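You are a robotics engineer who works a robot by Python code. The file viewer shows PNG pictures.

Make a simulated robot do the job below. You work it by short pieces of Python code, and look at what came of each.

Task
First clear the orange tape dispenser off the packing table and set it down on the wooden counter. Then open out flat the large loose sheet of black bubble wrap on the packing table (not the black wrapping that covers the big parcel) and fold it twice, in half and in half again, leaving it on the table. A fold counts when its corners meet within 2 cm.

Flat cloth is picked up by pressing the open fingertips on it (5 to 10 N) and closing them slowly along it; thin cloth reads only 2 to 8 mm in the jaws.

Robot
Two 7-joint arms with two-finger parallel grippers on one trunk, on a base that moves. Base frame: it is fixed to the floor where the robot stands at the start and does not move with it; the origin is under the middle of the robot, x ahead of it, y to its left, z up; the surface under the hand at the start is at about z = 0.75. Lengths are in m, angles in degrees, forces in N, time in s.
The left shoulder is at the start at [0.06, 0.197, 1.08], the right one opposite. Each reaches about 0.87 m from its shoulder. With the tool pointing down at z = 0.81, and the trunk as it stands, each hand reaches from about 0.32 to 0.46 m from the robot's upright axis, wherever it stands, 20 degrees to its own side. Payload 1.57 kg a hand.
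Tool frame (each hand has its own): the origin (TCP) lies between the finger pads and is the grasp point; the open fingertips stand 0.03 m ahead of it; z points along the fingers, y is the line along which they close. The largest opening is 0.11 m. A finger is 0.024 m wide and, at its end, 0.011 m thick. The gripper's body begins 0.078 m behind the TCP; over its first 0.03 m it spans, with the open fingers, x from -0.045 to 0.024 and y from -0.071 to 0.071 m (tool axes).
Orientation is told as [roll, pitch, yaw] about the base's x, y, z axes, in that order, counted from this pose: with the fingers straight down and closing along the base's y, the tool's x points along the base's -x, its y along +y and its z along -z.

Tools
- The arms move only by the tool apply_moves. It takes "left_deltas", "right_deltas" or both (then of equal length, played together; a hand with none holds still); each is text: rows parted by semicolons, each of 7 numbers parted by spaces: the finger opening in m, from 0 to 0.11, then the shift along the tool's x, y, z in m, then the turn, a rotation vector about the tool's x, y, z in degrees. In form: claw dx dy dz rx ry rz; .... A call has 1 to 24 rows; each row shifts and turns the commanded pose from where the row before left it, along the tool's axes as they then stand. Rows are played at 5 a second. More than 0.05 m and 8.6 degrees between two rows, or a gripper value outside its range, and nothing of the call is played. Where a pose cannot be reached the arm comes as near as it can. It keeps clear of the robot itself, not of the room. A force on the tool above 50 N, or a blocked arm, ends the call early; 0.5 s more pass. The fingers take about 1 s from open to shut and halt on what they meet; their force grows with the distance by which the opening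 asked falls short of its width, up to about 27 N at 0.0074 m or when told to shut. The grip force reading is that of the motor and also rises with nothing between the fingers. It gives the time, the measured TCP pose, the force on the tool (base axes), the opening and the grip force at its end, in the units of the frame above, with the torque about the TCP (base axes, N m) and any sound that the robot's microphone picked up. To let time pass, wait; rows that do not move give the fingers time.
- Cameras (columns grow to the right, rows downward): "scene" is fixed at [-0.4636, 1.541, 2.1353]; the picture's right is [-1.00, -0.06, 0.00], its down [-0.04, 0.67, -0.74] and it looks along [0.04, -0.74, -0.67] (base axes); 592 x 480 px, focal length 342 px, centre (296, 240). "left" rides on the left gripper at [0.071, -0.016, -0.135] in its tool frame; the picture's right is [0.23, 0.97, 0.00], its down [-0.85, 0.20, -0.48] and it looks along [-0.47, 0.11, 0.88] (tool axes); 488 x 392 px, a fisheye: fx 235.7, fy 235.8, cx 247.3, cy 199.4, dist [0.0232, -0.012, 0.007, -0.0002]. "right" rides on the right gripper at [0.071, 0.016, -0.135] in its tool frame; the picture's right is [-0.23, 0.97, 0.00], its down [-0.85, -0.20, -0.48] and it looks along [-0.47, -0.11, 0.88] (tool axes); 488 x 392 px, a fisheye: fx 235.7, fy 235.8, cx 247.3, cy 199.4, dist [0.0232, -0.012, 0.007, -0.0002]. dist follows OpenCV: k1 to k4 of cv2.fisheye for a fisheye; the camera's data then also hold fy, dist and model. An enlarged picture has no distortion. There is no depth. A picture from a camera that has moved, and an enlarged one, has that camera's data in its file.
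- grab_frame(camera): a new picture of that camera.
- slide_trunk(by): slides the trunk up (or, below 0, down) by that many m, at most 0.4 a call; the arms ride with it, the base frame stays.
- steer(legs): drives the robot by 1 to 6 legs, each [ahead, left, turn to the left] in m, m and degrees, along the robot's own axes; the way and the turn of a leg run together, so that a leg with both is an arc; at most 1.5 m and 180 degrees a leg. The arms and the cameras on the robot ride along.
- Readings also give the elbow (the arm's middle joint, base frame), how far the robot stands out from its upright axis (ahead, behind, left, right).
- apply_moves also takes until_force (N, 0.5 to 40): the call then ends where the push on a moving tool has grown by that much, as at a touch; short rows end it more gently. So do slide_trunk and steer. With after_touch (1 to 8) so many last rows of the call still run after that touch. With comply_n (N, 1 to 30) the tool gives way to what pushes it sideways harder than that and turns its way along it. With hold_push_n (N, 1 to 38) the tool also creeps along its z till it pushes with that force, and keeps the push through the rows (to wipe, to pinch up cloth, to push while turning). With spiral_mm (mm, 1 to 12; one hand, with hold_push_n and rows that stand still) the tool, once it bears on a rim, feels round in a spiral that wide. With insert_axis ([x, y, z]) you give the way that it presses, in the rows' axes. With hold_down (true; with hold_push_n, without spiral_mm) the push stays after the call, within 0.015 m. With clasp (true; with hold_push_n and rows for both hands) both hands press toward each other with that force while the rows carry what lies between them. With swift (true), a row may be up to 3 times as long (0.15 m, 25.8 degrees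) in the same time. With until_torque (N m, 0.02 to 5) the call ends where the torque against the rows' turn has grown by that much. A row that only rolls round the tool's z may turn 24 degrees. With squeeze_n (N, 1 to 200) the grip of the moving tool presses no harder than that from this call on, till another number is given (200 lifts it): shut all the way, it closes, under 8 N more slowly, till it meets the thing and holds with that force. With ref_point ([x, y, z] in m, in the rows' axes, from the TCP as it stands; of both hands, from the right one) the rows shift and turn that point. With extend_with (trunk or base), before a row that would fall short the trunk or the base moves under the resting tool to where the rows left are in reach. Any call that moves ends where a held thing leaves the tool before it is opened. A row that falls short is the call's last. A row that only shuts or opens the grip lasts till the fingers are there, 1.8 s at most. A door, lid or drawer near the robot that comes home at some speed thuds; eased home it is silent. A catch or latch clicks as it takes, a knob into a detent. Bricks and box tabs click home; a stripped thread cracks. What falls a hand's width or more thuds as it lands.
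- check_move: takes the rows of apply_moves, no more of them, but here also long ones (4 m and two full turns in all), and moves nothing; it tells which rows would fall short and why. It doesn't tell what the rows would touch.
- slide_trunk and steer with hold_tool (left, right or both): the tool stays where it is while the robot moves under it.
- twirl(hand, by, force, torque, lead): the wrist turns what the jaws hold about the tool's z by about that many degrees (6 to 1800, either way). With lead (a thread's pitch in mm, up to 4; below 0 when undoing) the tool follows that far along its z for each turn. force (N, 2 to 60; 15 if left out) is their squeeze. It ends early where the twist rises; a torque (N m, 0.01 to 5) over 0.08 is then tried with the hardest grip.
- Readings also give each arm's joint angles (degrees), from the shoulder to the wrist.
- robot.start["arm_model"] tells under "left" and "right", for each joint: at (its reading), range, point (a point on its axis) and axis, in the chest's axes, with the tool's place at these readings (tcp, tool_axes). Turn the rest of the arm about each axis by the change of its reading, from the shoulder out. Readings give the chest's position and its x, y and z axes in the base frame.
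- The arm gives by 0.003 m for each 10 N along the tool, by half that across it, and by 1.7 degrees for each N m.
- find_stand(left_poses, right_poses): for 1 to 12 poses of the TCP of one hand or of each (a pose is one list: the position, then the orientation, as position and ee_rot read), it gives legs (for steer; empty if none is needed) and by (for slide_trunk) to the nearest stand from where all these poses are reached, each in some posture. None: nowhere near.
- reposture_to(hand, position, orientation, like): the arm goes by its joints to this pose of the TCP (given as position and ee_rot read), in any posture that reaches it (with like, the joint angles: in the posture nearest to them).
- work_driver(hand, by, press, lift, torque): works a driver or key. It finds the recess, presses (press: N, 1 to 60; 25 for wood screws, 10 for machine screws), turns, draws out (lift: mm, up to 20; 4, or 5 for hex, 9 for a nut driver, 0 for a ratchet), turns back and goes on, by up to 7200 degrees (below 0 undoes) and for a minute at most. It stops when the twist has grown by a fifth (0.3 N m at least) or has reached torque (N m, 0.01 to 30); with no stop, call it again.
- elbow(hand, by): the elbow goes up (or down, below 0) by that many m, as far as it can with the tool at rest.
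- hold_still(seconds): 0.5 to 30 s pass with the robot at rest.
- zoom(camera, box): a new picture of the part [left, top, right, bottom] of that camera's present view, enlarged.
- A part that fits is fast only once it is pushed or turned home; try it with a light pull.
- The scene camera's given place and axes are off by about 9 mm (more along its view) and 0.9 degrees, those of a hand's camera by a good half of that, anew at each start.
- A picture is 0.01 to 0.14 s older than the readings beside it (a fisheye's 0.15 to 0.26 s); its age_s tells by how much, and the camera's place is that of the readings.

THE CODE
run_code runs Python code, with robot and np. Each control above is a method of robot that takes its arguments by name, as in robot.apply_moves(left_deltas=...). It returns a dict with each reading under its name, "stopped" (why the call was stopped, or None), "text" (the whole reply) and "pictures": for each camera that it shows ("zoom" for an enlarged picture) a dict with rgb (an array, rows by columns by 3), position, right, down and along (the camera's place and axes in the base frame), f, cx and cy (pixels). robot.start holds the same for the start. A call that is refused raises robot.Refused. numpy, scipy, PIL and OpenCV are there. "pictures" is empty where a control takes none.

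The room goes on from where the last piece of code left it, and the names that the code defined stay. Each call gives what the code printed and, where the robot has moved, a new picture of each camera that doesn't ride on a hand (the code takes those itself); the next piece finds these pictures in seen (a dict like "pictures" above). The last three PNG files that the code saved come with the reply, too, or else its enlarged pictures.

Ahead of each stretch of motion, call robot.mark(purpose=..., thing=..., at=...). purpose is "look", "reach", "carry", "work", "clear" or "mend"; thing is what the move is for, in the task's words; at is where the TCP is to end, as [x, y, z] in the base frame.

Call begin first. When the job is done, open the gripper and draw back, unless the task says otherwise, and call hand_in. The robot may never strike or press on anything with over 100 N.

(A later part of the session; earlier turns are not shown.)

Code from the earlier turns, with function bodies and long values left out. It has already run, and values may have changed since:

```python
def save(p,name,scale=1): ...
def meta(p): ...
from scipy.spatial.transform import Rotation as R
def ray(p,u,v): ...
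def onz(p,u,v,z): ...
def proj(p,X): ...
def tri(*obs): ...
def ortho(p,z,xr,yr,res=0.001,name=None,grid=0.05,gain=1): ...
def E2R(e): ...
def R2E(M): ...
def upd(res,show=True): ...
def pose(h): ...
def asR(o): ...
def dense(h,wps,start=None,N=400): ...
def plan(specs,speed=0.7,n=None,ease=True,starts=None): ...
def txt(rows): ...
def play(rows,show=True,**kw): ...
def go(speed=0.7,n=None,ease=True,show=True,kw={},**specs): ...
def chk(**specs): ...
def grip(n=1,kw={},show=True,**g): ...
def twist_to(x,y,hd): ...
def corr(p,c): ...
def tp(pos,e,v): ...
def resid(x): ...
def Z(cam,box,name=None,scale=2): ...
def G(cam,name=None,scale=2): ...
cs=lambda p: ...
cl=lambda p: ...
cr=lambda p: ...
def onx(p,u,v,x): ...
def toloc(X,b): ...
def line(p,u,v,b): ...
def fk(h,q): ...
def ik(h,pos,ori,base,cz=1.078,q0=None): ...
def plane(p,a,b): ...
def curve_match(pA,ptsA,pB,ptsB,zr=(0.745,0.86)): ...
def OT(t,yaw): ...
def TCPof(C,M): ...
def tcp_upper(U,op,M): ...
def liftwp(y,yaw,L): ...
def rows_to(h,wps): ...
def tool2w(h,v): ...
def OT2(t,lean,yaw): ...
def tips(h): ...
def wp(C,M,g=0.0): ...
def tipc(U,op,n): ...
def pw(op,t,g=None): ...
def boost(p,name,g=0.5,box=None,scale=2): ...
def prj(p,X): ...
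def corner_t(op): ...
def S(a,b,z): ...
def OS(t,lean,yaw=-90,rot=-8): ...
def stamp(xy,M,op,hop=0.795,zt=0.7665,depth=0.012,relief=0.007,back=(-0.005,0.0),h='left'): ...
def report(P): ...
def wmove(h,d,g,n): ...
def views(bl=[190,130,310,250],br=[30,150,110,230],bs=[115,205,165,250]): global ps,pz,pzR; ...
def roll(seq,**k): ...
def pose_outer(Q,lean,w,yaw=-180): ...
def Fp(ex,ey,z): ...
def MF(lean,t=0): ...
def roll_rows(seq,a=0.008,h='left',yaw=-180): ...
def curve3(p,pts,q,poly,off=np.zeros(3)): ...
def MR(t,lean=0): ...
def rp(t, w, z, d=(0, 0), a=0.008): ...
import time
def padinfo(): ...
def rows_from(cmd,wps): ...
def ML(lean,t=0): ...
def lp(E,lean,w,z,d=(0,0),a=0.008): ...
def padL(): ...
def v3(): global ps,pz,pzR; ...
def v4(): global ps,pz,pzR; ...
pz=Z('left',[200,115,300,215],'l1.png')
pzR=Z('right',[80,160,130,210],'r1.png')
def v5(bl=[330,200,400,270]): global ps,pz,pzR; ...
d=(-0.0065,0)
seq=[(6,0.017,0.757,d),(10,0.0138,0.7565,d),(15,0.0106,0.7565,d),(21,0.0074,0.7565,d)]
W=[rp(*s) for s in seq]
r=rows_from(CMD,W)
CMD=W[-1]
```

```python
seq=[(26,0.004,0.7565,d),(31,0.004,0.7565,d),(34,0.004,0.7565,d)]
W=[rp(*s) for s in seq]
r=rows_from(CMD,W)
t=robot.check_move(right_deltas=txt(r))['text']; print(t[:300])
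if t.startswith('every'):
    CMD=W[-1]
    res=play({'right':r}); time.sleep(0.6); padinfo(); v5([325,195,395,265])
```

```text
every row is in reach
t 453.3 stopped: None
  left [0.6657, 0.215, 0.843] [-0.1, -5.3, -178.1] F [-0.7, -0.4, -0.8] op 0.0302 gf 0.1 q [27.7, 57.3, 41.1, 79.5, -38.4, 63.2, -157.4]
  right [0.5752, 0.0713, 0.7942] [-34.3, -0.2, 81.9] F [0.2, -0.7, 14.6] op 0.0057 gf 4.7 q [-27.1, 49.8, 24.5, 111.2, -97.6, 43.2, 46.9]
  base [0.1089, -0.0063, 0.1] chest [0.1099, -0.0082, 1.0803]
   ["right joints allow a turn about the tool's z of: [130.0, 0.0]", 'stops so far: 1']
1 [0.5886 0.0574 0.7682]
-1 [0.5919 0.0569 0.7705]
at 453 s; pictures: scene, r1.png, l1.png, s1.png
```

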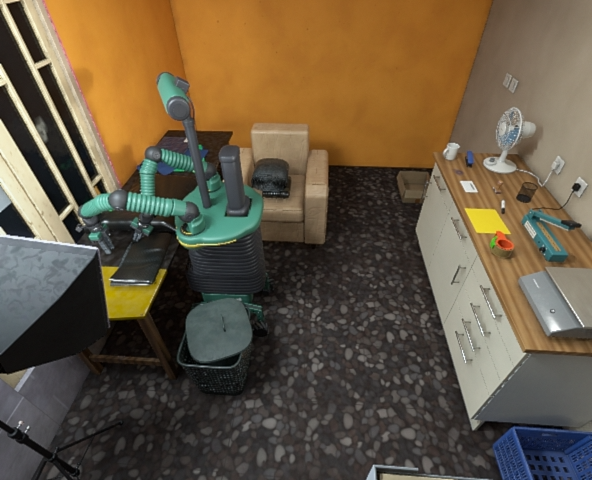

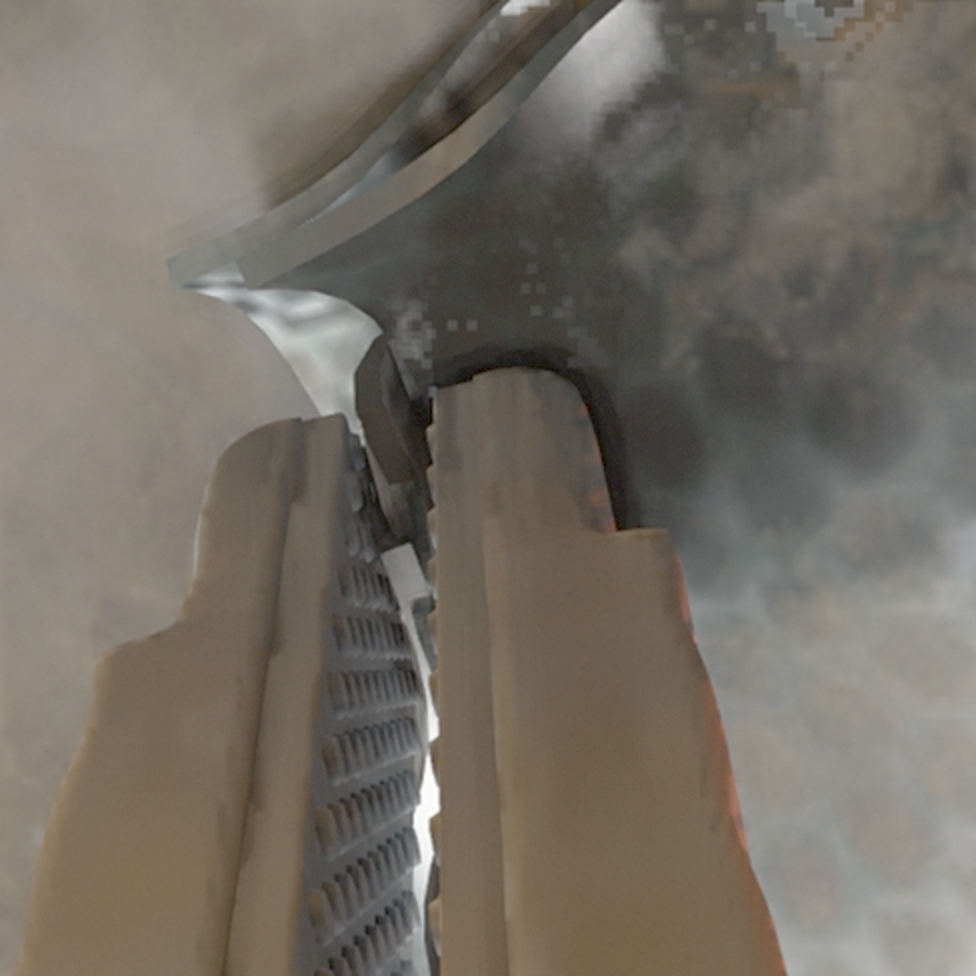

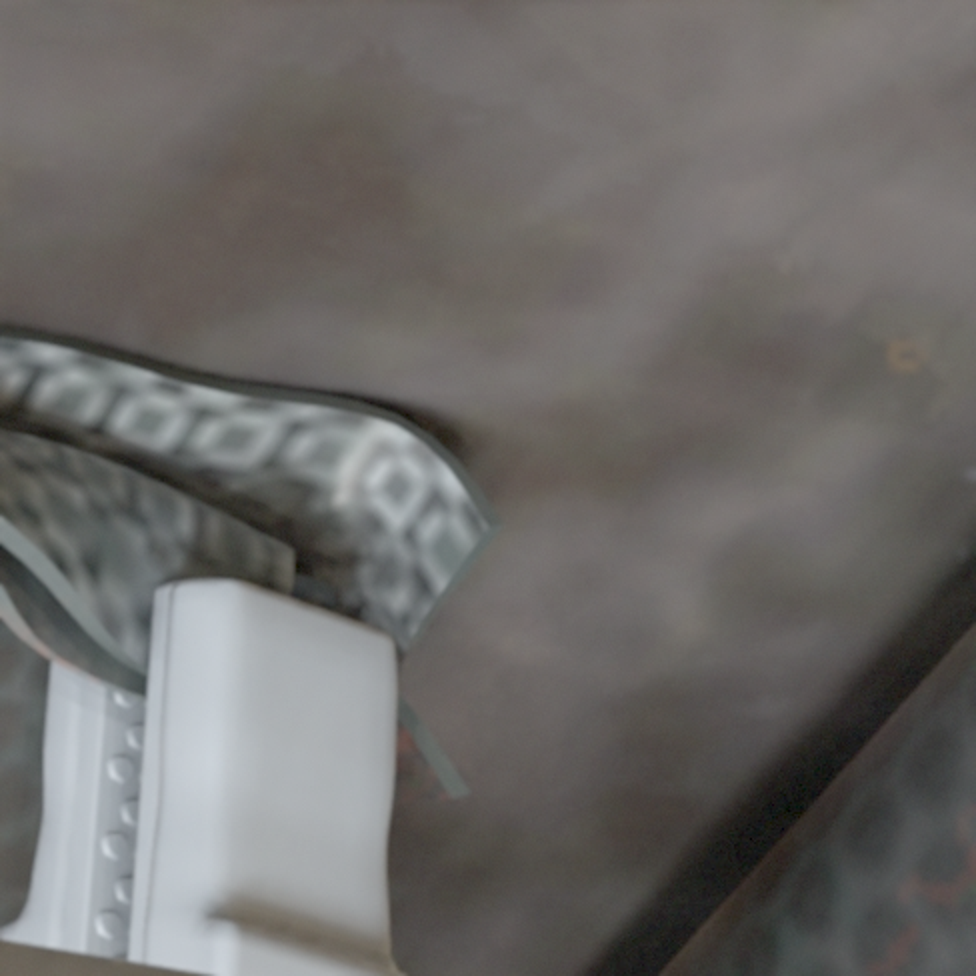

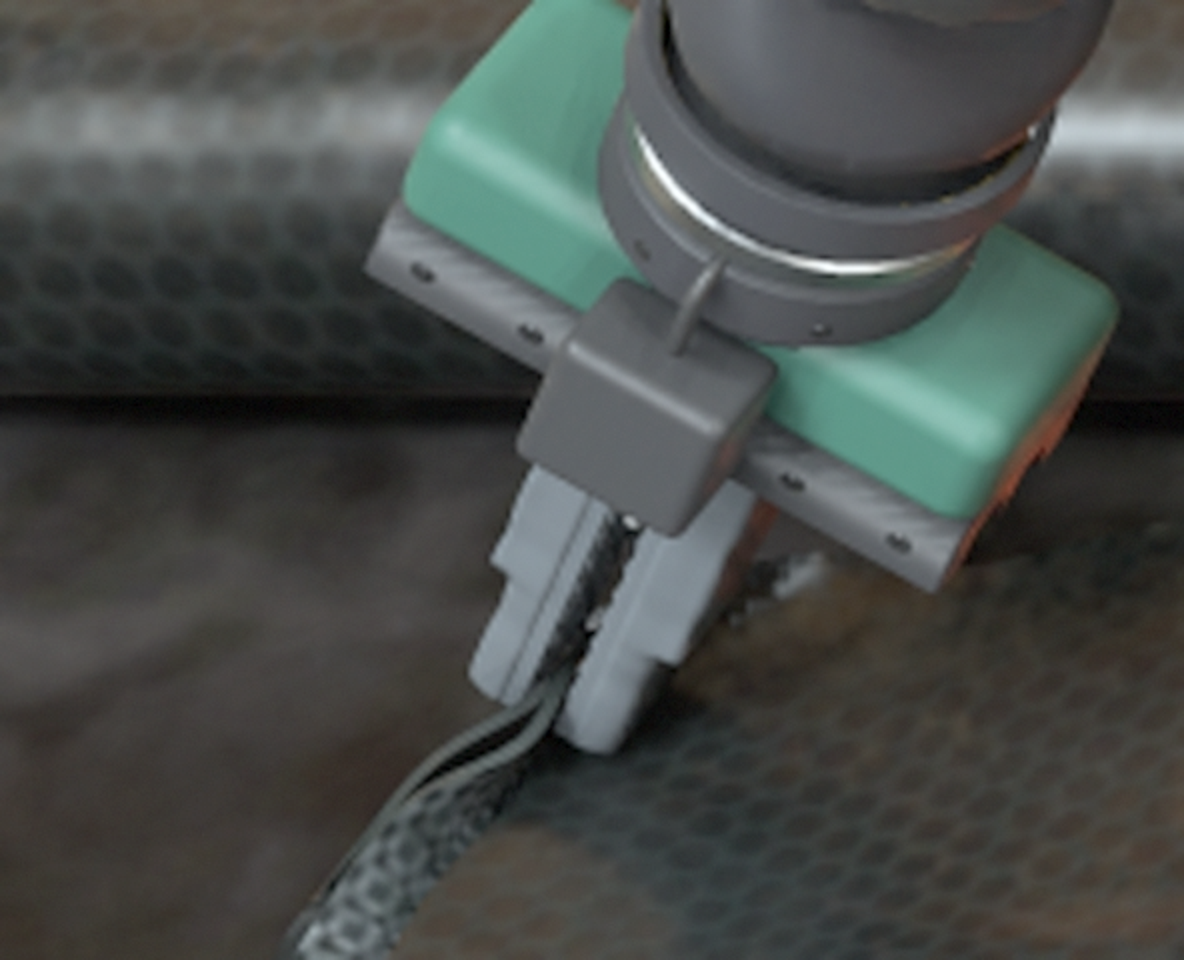

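```python
robot.mark(purpose="clear", thing="folded black bubble wrap", at=[0.50,0.06,0.85])
d2=(-0.002,-0.002)
W=[rp(34,0.004,0.7575,d2),rp(33,0.011,0.7585,d2),rp(31,0.019,0.760,d2),rp(29,0.025,0.766,(-0.0035,-0.002)),rp(25,0.029,0.779,(-0.009,0.0))]
r1=rows_from(CMD,W); st=W[-1]
RZ2=R.from_euler('z',-3,degrees=True).as_matrix(); w1=wp([0.578,0.070,0.808],MR(18),0.036)
RZ2=R.from_euler('z',0,degrees=True).as_matrix(); w2=wp([0.548,0.067,0.820],MR(11),0.046)
RZ2=R.from_euler('z',3,degrees=True).as_matrix(); w3=wp([0.517,0.063,0.822],MR(4),0.055)
RZ2=R.from_euler('z',5,degrees=True).as_matrix(); w4=wp([0.50,0.06,0.82],MR(0),0.06)
r=np.vstack([r1,rows_from(st,[w1,w2,w3,w4])]); print(np.linalg.norm(r[:,1:4],axis=1).round(3),np.linalg.norm(r[:,4:],axis=1).round(1))
t=robot.check_move(right_deltas=txt(r))['text']; print(t[:400])
if t.startswith('every') and np.linalg.norm(r[:,4:],axis=1).max()<8.6:
    res=play({'right':r}); CMD=w4
    time.sleep(0.8)
    pzR=Z('right',[122,133,172,183],'r1.png'); boost(pzR,'r1.png',0.5)
    pz=Z('left',[335,212,385,262],'l1.png'); boost(pz,'l1.png',0.5)
    ps=Z('scene',[128,224,146,242],'s1.png'); boost(ps,'s1.png',0.6)
```

```text
[0.005 0.005 0.006 0.008 0.014 0.029 0.03  0.028 0.015] [0.  1.  2.  2.  4.  8.6 7.6 7.6 4.5]
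every row is in reach
at 453 s; pictures: scene
```

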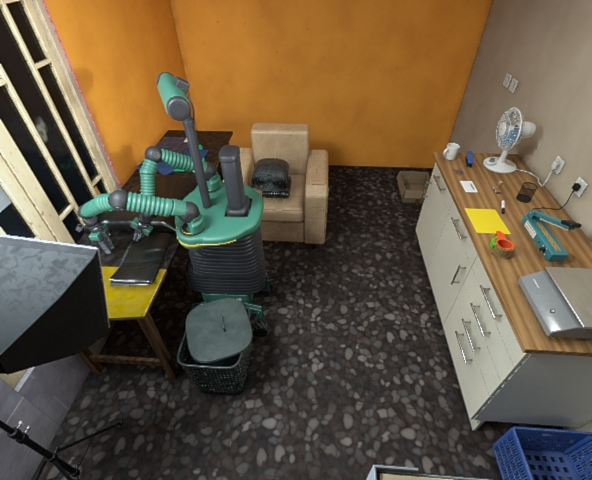

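```python
RZ2=R.from_euler('z',-4.5,degrees=True).as_matrix(); w1=wp([0.578,0.070,0.808],MR(18),0.036)
RZ2=R.from_euler('z',-1,degrees=True).as_matrix(); w2=wp([0.548,0.067,0.820],MR(11),0.046)
RZ2=R.from_euler('z',2.5,degrees=True).as_matrix(); w3=wp([0.517,0.063,0.822],MR(4),0.055)
RZ2=R.from_euler('z',5,degrees=True).as_matrix()
r=np.vstack([r1,rows_from(st,[w1,w2,w3,w4])]); print(np.linalg.norm(r[:,4:],axis=1).round(1))
res=play({'right':r}); CMD=w4
time.sleep(0.8)
pzR=Z('right',[122,133,172,183],'r1.png'); boost(pzR,'r1.png',0.5)
pz=Z('left',[335,212,385,262],'l1.png'); boost(pz,'l1.png',0.5)
ps=Z('scene',[128,224,146,242],'s1.png'); boost(ps,'s1.png',0.6)
```

```text
[0.  1.  2.  2.  4.  7.8 7.8 7.8 4.7]
t 456.1 stopped: None
  left [0.6663, 0.2153, 0.8425] [-0.1, -5.3, -178.1] F [0.0, 0.5, -0.1] op 0.0302 gf 0.0 q [27.8, 57.3, 41.1, 79.8, -38.4, 62.9, -157.4]
  right [0.5012, 0.0594, 0.8506] [0.2, 0.1, 94.9] F [0.3, 0.2, 1.0] op 0.0599 gf 0.0 q [-0.1, 47.2, 51.0, 107.4, -48.1, 50.0, -19.1]
  base [0.1089, -0.0063, 0.1] chest [0.1104, -0.0083, 1.0826]
   ["right joints allow a turn about the tool's z of: [160.0, -160.0]", 'stops so far: 1']
at 456 s; pictures: scene, r1.png, l1.png, s1.png
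```

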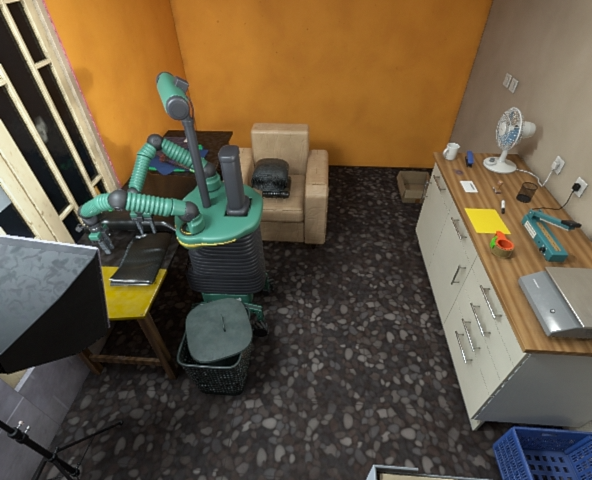

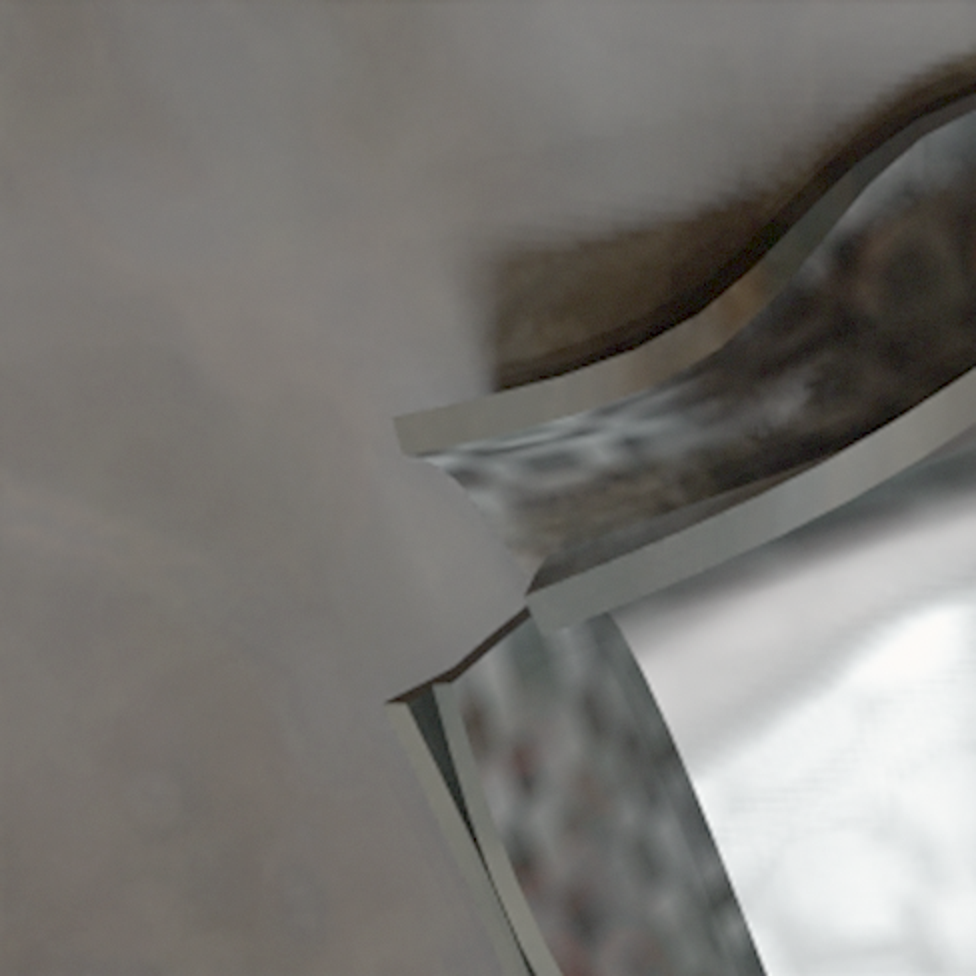

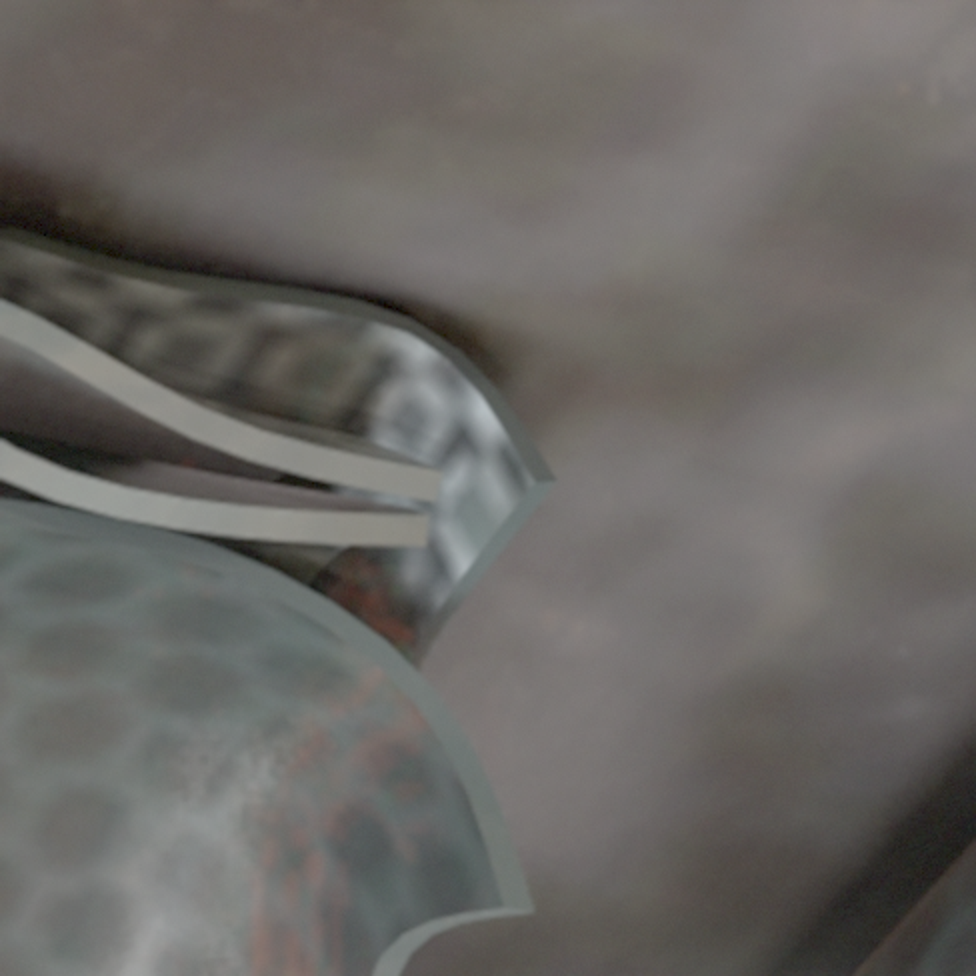

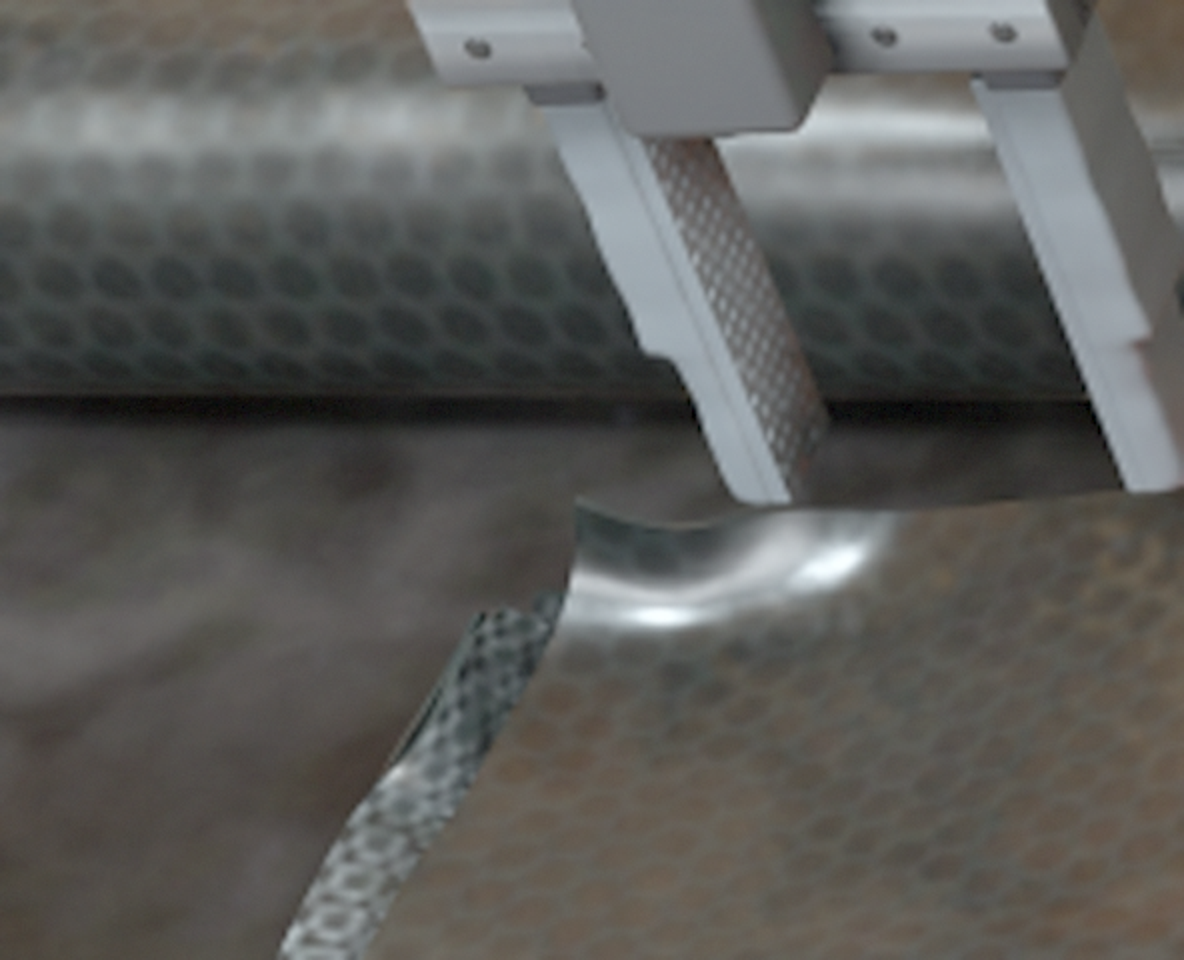

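```python
O={'L1':((544,482),(400,437)),'L2':((439,485),(397,702)),'L3':((428,529),(442,684)),'L4':((518,909),(536,614))}
P={}
for k,(a,b) in O.items():
    X,e=tri((pz,a[0]/2,a[1]/2),(pzR,b[0]/2,b[1]/2)); P[k]=X; print(k,X,e)
report(P)
```

```text
L1 [0.6092 0.0427 0.7662] [0.001, 0.001]
L2 [0.612  0.0571 0.7735] [0.0011, 0.0011]
L3 [0.6083 0.0562 0.7743] [0.0011, 0.0011]
L4 [0.5903 0.0471 0.794 ] [0.0011, 0.0011]
{'L1': [0.6092, 0.0427, 0.7662], 'L2': [0.612, 0.0571, 0.7735], 'L3': [0.6083, 0.0562, 0.7743], 'L4': [0.5903, 0.0471, 0.794]}
L1 L2 [-0.3 -1.4 -0.7] plane 1.47  3D 1.64
L1 L3 [ 0.1 -1.3 -0.8] plane 1.35  3D 1.58
L1 L4 [ 1.9 -0.4 -2.8] plane 1.94  3D 3.39
L2 L3 [ 0.4  0.1 -0.1] plane 0.38  3D 0.39
L2 L4 [ 2.2  1.  -2.1] plane 2.39  3D 3.15
L3 L4 [ 1.8  0.9 -2. ] plane 2.02  3D 2.82
at 456 s; pictures: none, as the robot has not moved
```

```python
pzR2=Z('right',[120,140,200,250],'r1.png'); boost(pzR2,'r1.png',0.55)
pz2=Z('left',[270,185,390,285],'l1.png'); boost(pz2,'l1.png',0.5)
ps=Z('scene',[100,215,180,295],'s1.png'); boost(ps,'s1.png',0.7)
```

```text
at 456 s; pictures: r1.png, l1.png, s1.png
```

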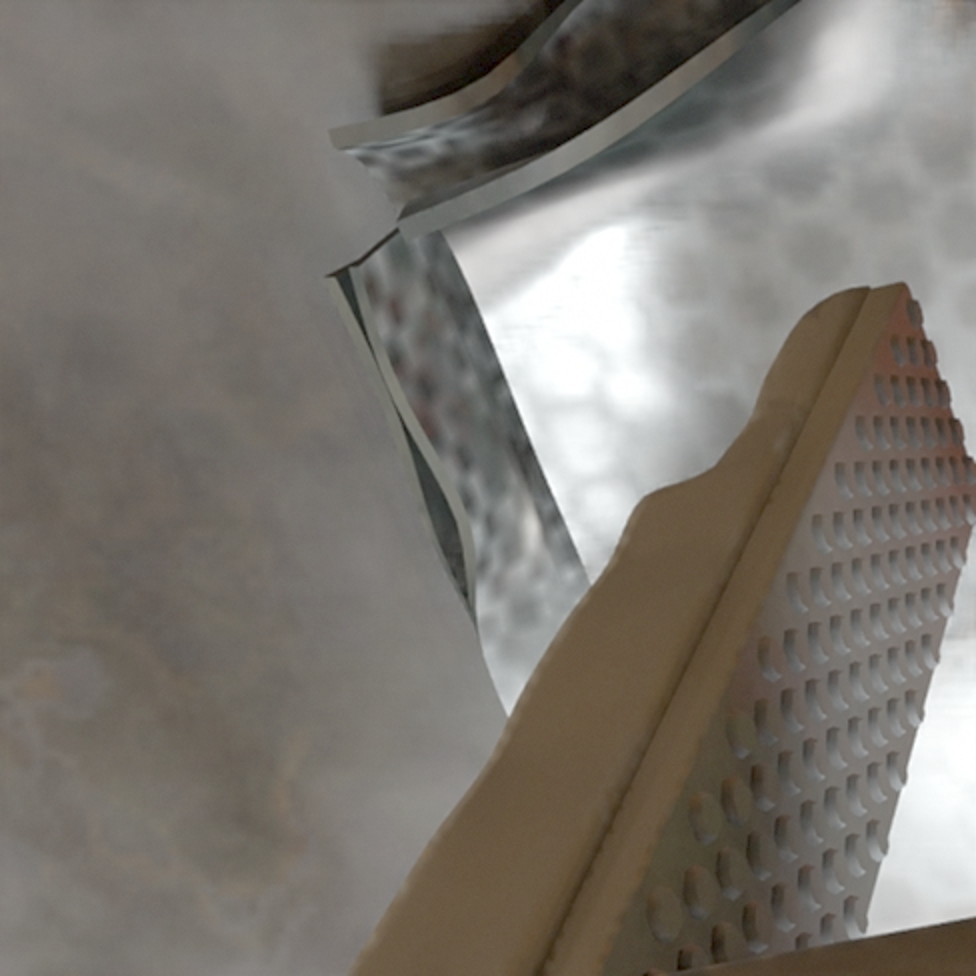

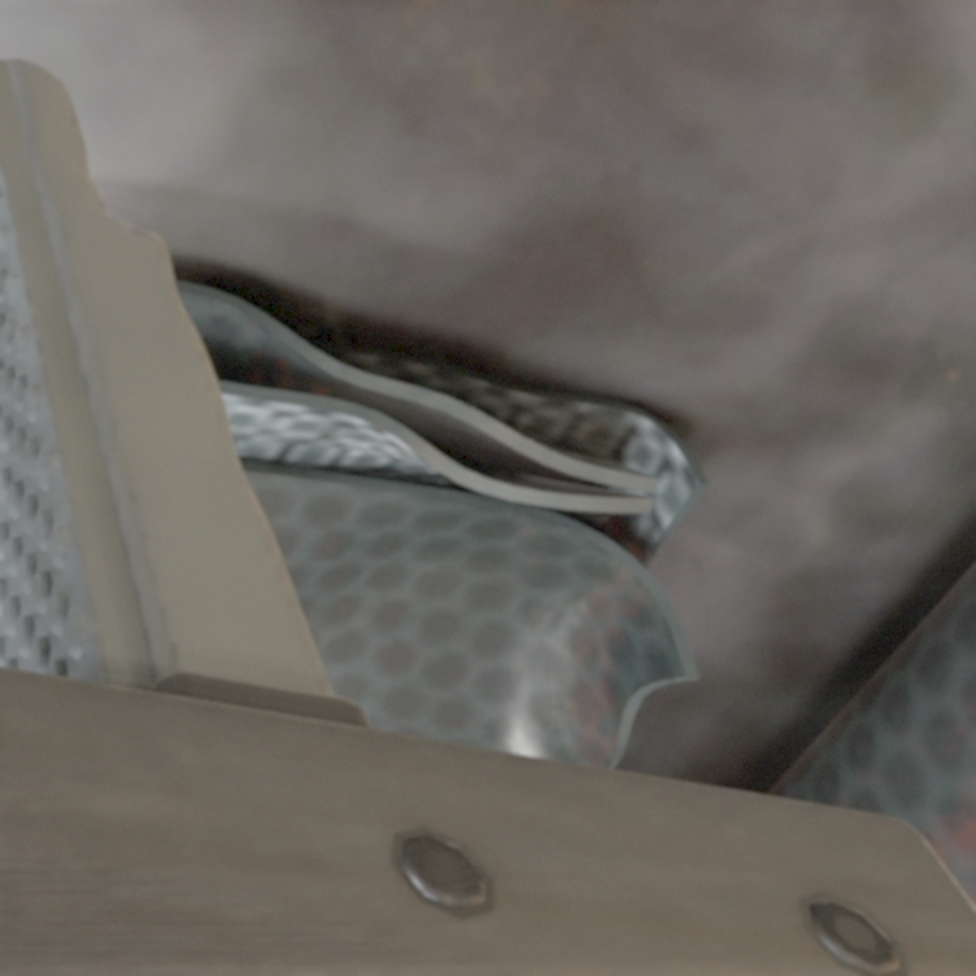

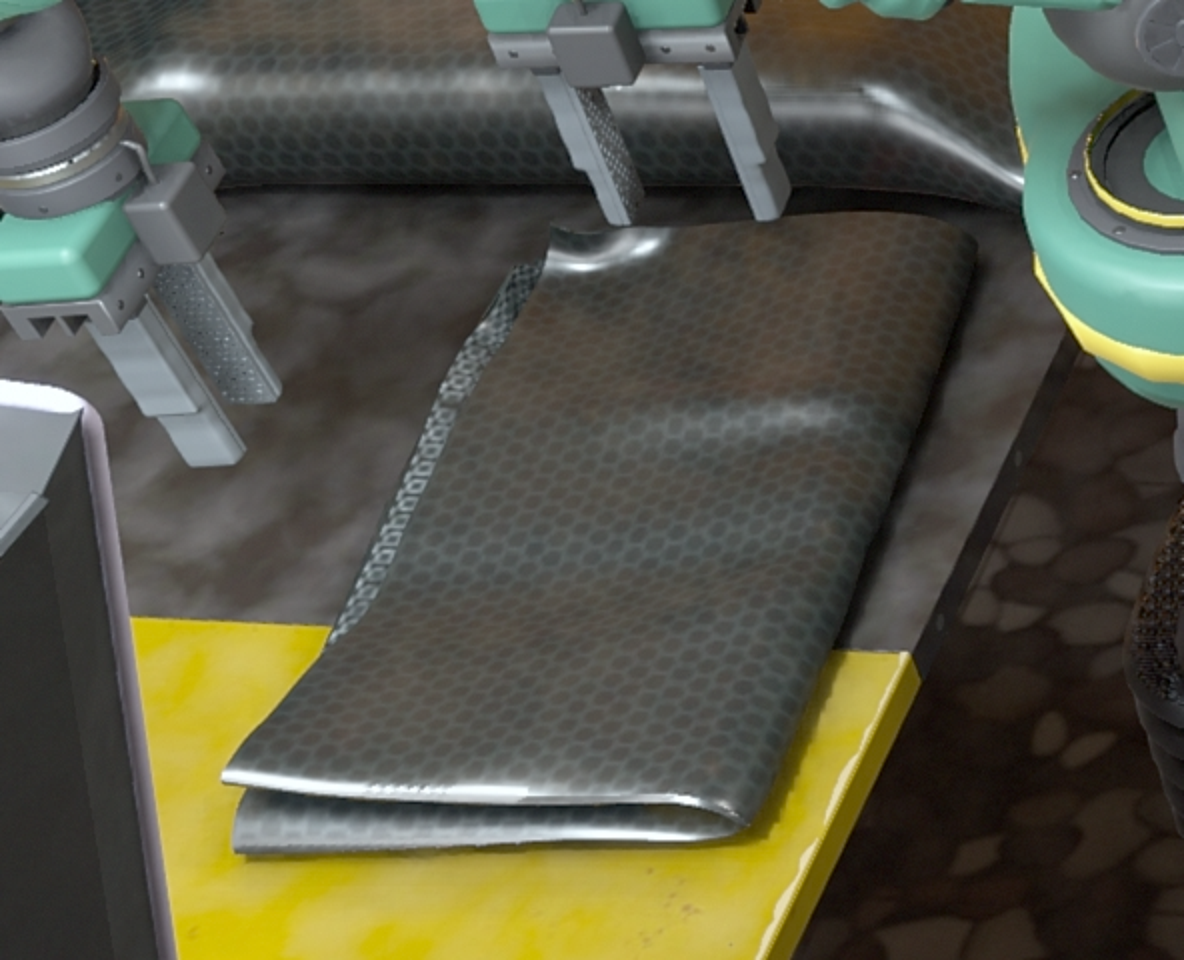

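```python
off=np.array([0,0.001,0])
print('L4 far edge top line')
curve3(pz2,[(682,678),(668,620),(640,575),(600,540),(540,515),(460,495),(380,482),(300,473),(245,468)],pzR2,[(405,238),(425,225),(442,232),(465,285),(500,365),(545,475),(592,582),(650,720),(700,850)],off=off)
print('L3 far edge top line')
curve3(pz2,[(650,512),(590,511),(530,505),(480,490),(440,468),(400,438),(360,415),(300,402),(230,392)],pzR2,[(358,268),(375,330),(405,395),(440,460),(468,520),(476,580),(478,630),(490,675),(507,715),(560,820),(620,940)],off=off)
print('L1 far edge')
for uv in [(640,410),(580,400),(500,385),(420,367),(350,355)]: print(uv,np.round(onz(pz2,uv[0]/2,uv[1]/2,0.752),4))
print('L2 flat edge')
for uv in [(180,283),(215,290),(250,310)]: print(uv,np.round(onz(pz2,uv[0]/2,uv[1]/2,0.756),4))
```

```text
L4 far edge top line
(682, 678) [0.5902 0.0479 0.7937] 6.2
(668, 620) [0.5948 0.0495 0.7857] 13.9
(640, 575) [0.5966 0.0522 0.778 ] 0.4
(600, 540) [0.5968 0.057  0.7712] 0.5
(540, 515) [0.5974 0.0678 0.7687] 1.0
(460, 495) [0.5974 0.0828 0.768 ] 0.4
(380, 482) [0.5967 0.0976 0.7682] 0.8
(300, 473) [0.5956 0.1121 0.769 ] 0.5
(245, 468) [0.5947 0.122  0.7697] 0.5
L3 far edge top line
(650, 512) [0.6078 0.0554 0.7747] 13.9
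(590, 511) [0.6067 0.0667 0.7765] 0.5
(530, 505) [0.6056 0.0774 0.777 ] 1.0
(480, 490) [0.6055 0.0859 0.7757] 0.3
(440, 468) [0.6067 0.0931 0.7737] 0.5
(400, 438) [0.6095 0.1011 0.7717] 0.1
(360, 415) [0.6121 0.1094 0.7715] 0.9
(300, 402) [0.6126 0.1204 0.7722] 0.5
(230, 392) [0.6117 0.1323 0.7725] 0.9
L1 far edge
(640, 410) [0.6123 0.0491 0.752 ]
(580, 400) [0.6116 0.0606 0.752 ]
(500, 385) [0.6109 0.0759 0.752 ]
(420, 367) [0.6109 0.0914 0.752 ]
(350, 355) [0.6101 0.1044 0.752 ]
L2 flat edge
(180, 283) [0.6194 0.1406 0.756 ]
(215, 290) [0.6196 0.1344 0.756 ]
(250, 310) [0.6173 0.1271 0.756 ]
at 456 s; pictures: none, as the robot has not moved
```

```python
pr=G('right','r0.png')
pzR4=Z('right',[290,60,390,140],'r1.png'); boost(pzR4,'r1.png',0.45)
ps=Z('scene',[135,272,160,292],'s1.png'); boost(ps,'s1.png',0.7)
```

```text
at 456 s; pictures: r0.png, r1.png, s1.png
```

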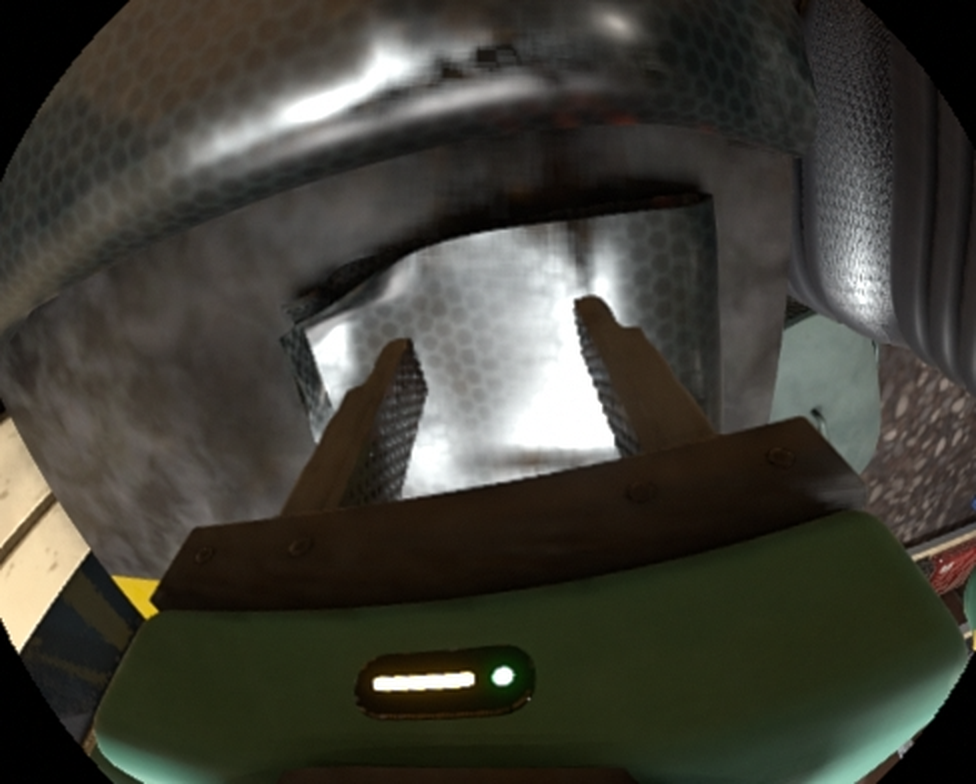

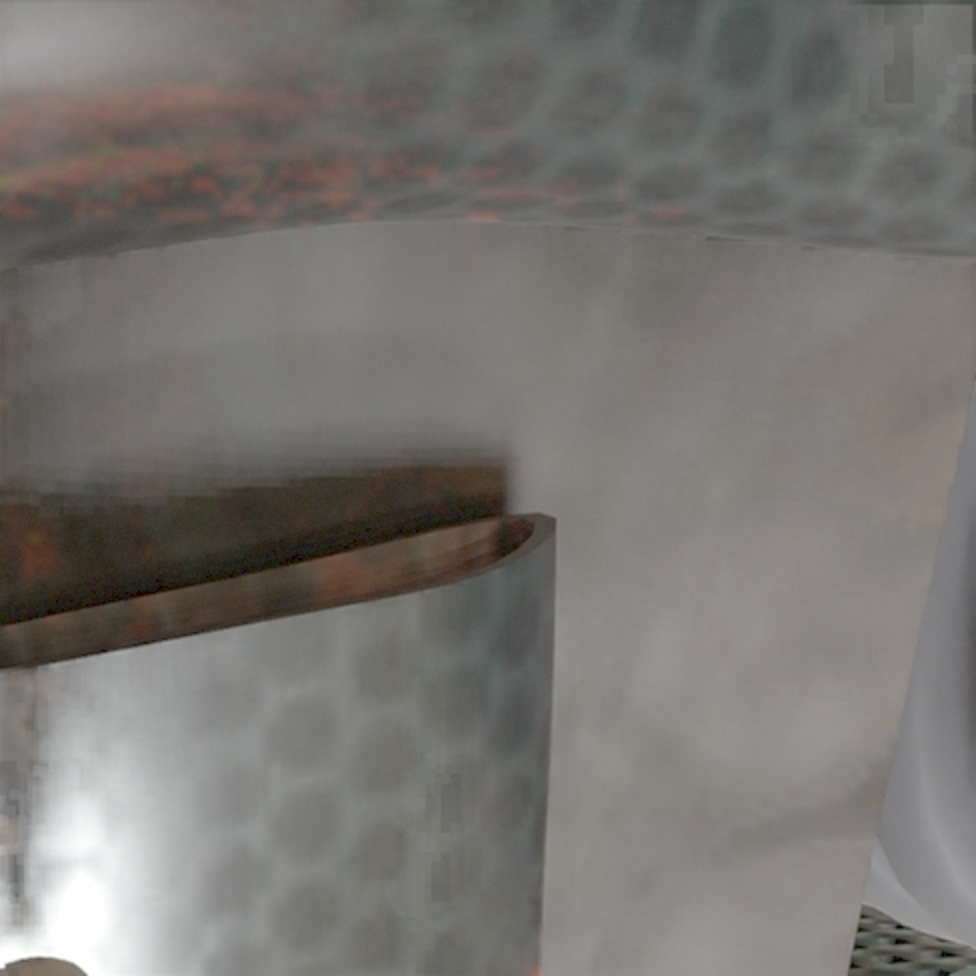

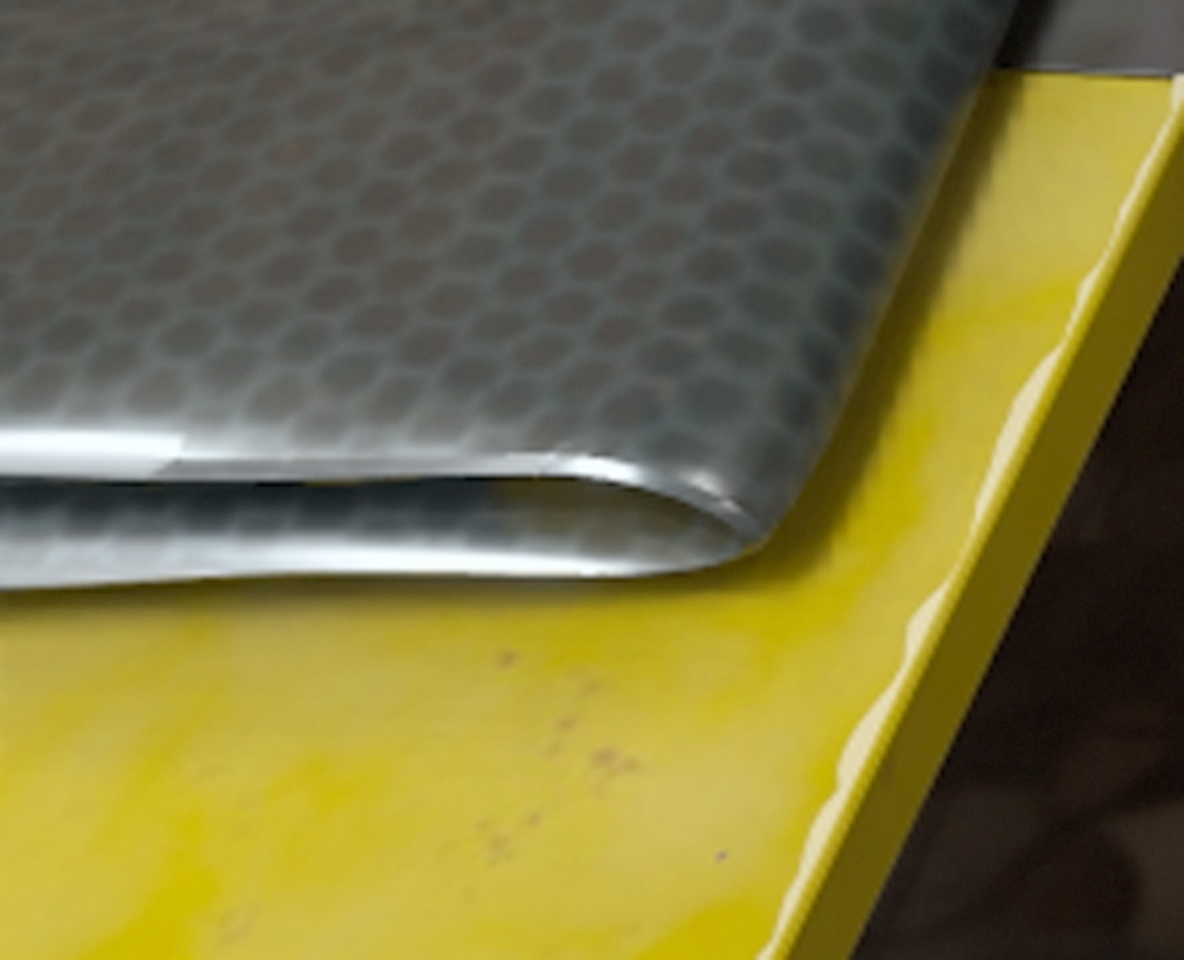

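```python
RZ2=R.from_euler('z',3,degrees=True).as_matrix()
MLp=OT2(0,0,-177)
specs={'left':[wp([0.635,0.175,0.80],MLp,0.03),wp([0.617,0.152,0.782],MLp,0.03),wp([0.616,0.15,0.7565],MLp,0.03)],
       'right':[wp([0.482,0.066,0.805],MR(0),0.06),wp([0.47,0.07,0.785],MR(0),0.06),wp([0.47,0.07,0.7645],MR(0),0.06)]}
rows=plan(specs,speed=0.35)
t=robot.check_move(left_deltas=txt(rows['left']),right_deltas=txt(rows['right']))['text']; print(len(rows['left']),t[:400])
robot.mark(purpose="reach", thing="top layer of the folded black bubble wrap", at=[0.47,0.07,0.7945])
if t.startswith('every'):
    res=play(rows); time.sleep(0.6); print(tips('left'),tips('right'))
    pl=G('left','l0.png'); pr=G('right','r0.png')
    ps=Z('scene',[115,215,160,260],'s1.png'); boost(ps,'s1.png',0.7)
```

```text
8 every row is in reach
t 458.3 stopped: None
  left [0.6195, 0.151, 0.7885] [-0.3, -0.1, -177.1] F [0.0, 1.0, 8.7] op 0.0302 gf 0.1 q [21.9, 53.5, 36.2, 99.5, -45.1, 42.6, -139.0]
  right [0.4684, 0.0708, 0.7952] [-0.1, -0.2, 93.1] F [-0.4, 0.0, 0.5] op 0.0599 gf 0.0 q [-7.8, 50.8, 43.6, 111.2, -54.4, 41.0, -7.9]
  base [0.1089, -0.0063, 0.1] chest [0.1091, -0.0085, 1.0815]
   ["left joints allow a turn about the tool's z of: [40.0, -310.0]", "right joints allow a turn about the tool's z of: [120.0, -170.0]", 'stops so far: 1']
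[0.61943976 0.15115423 0.75850046] [0.46844662 0.0709074  0.76520023]
at 458 s; pictures: scene, l0.png, r0.png, s1.png
```

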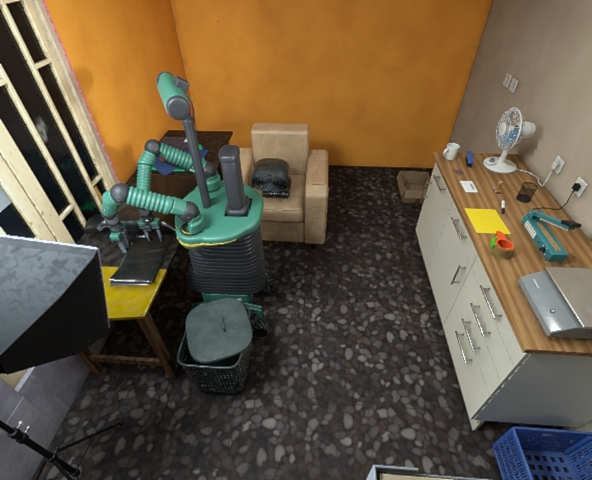

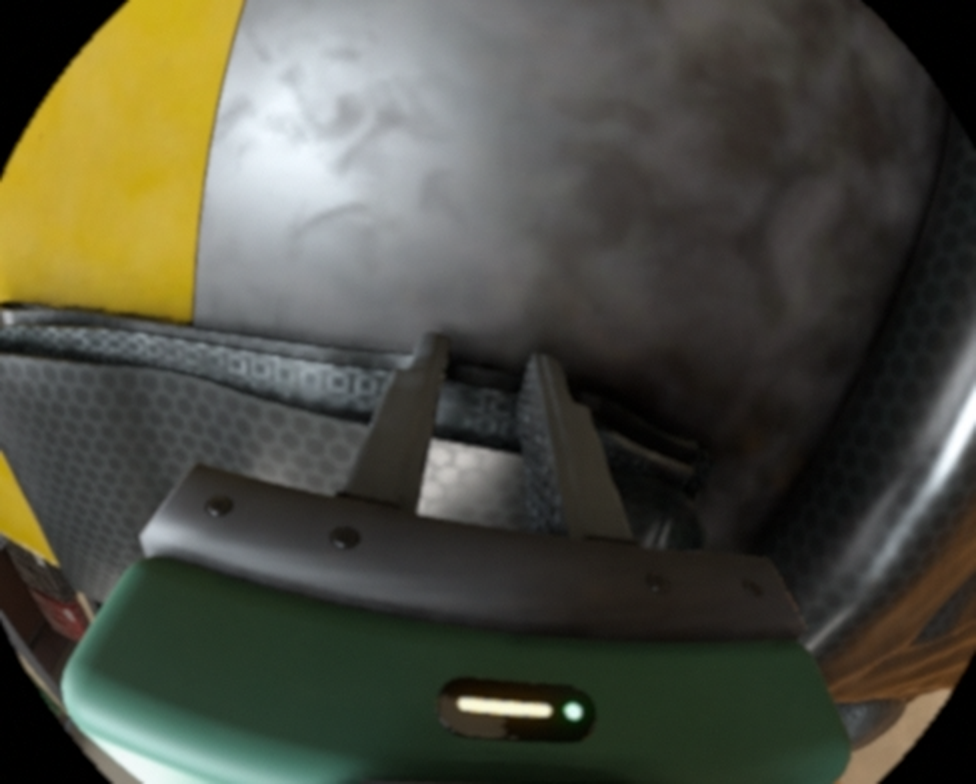

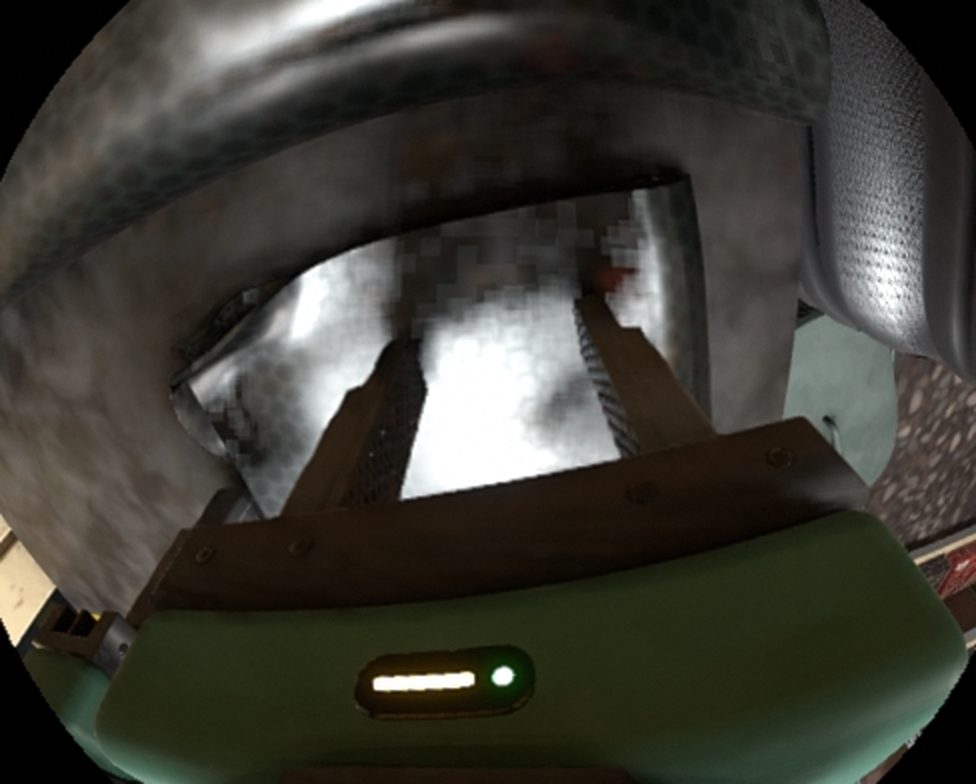

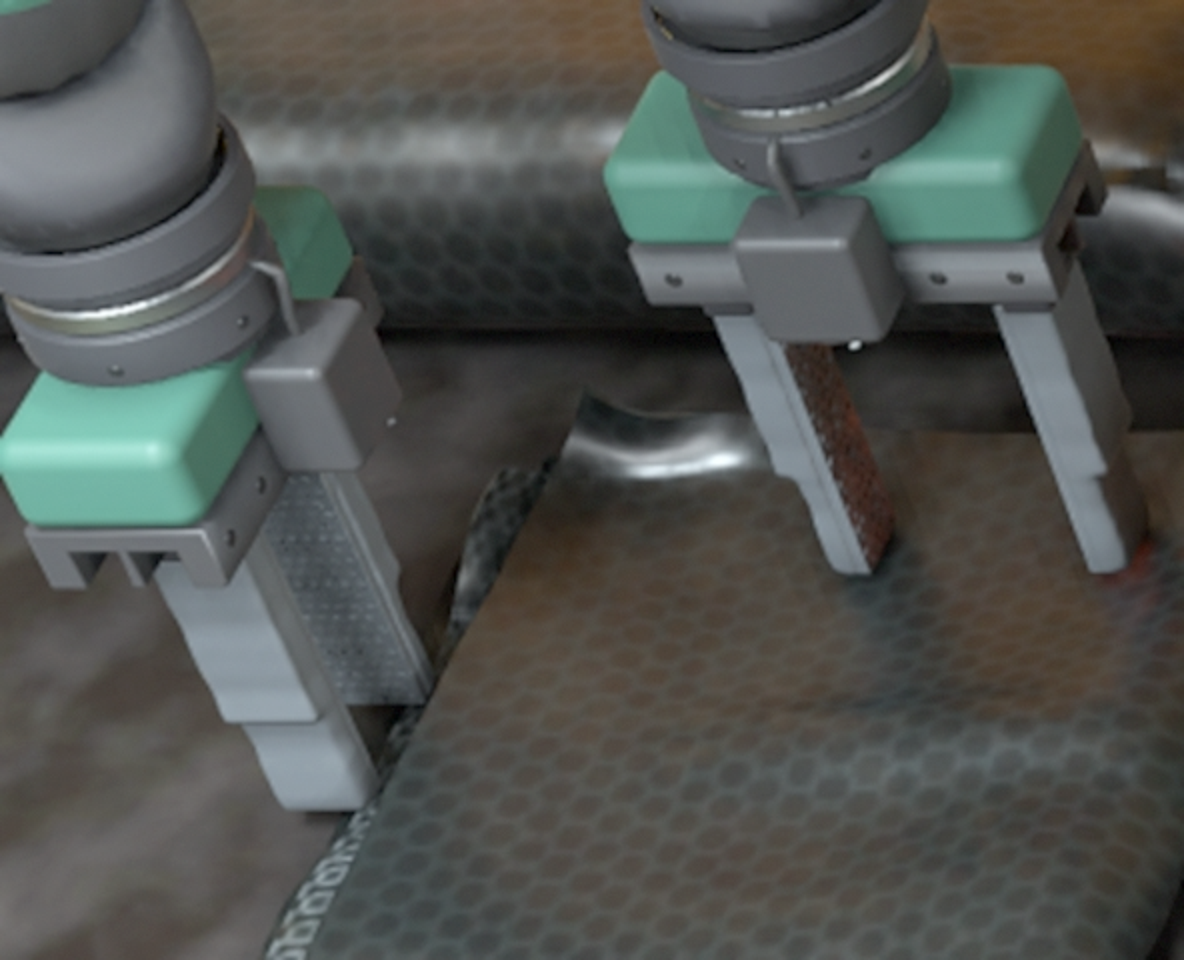

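```python
def v6(a='l1.png',b='r1.png'):
    global pz,pzR
    pz=Z('left',[305,205,375,275],a); boost(pz,a,0.45)
    pzR=Z('right',[70,160,130,220],b); boost(pzR,b,0.5)
v6('l2.png','r2.png'); pzA,pzRA=pz,pzR
robot.mark(purpose="work", thing="top layer of the folded black bubble wrap", at=[0.482,0.071,0.7925])
r=np.vstack([wmove('right',[0,0,0],0.06,2),wmove('right',[0.013,0.001,0],0.06,5),wmove('right',[0,0,0],0.06,1)])
res=play({'right':r},hold_push_n=3.5); time.sleep(0.6); print(tips('left'),tips('right'))
v6()
```

```text
t 460.1 stopped: None
  left [0.6194, 0.1509, 0.7886] [-0.3, -0.1, -177.1] F [-0.3, 0.0, 7.2] op 0.0302 gf 0.0 q [21.8, 53.5, 36.2, 99.5, -45.1, 42.6, -139.0]
  right [0.4807, 0.0715, 0.7944] [0.0, -0.1, 93.1] F [-1.9, 0.0, 3.8] op 0.0599 gf 0.0 q [-7.3, 52.1, 43.6, 108.7, -53.8, 42.2, -10.2]
  base [0.1089, -0.0063, 0.1] chest [0.1086, -0.0086, 1.0814]
   ["right joints allow a turn about the tool's z of: [120.0, -170.0]", 'stops so far: 1']
[0.61933976 0.15105423 0.75860046] [0.48069717 0.07155228 0.76440005]
at 460 s; pictures: scene, r2.png, l1.png, r1.png
```

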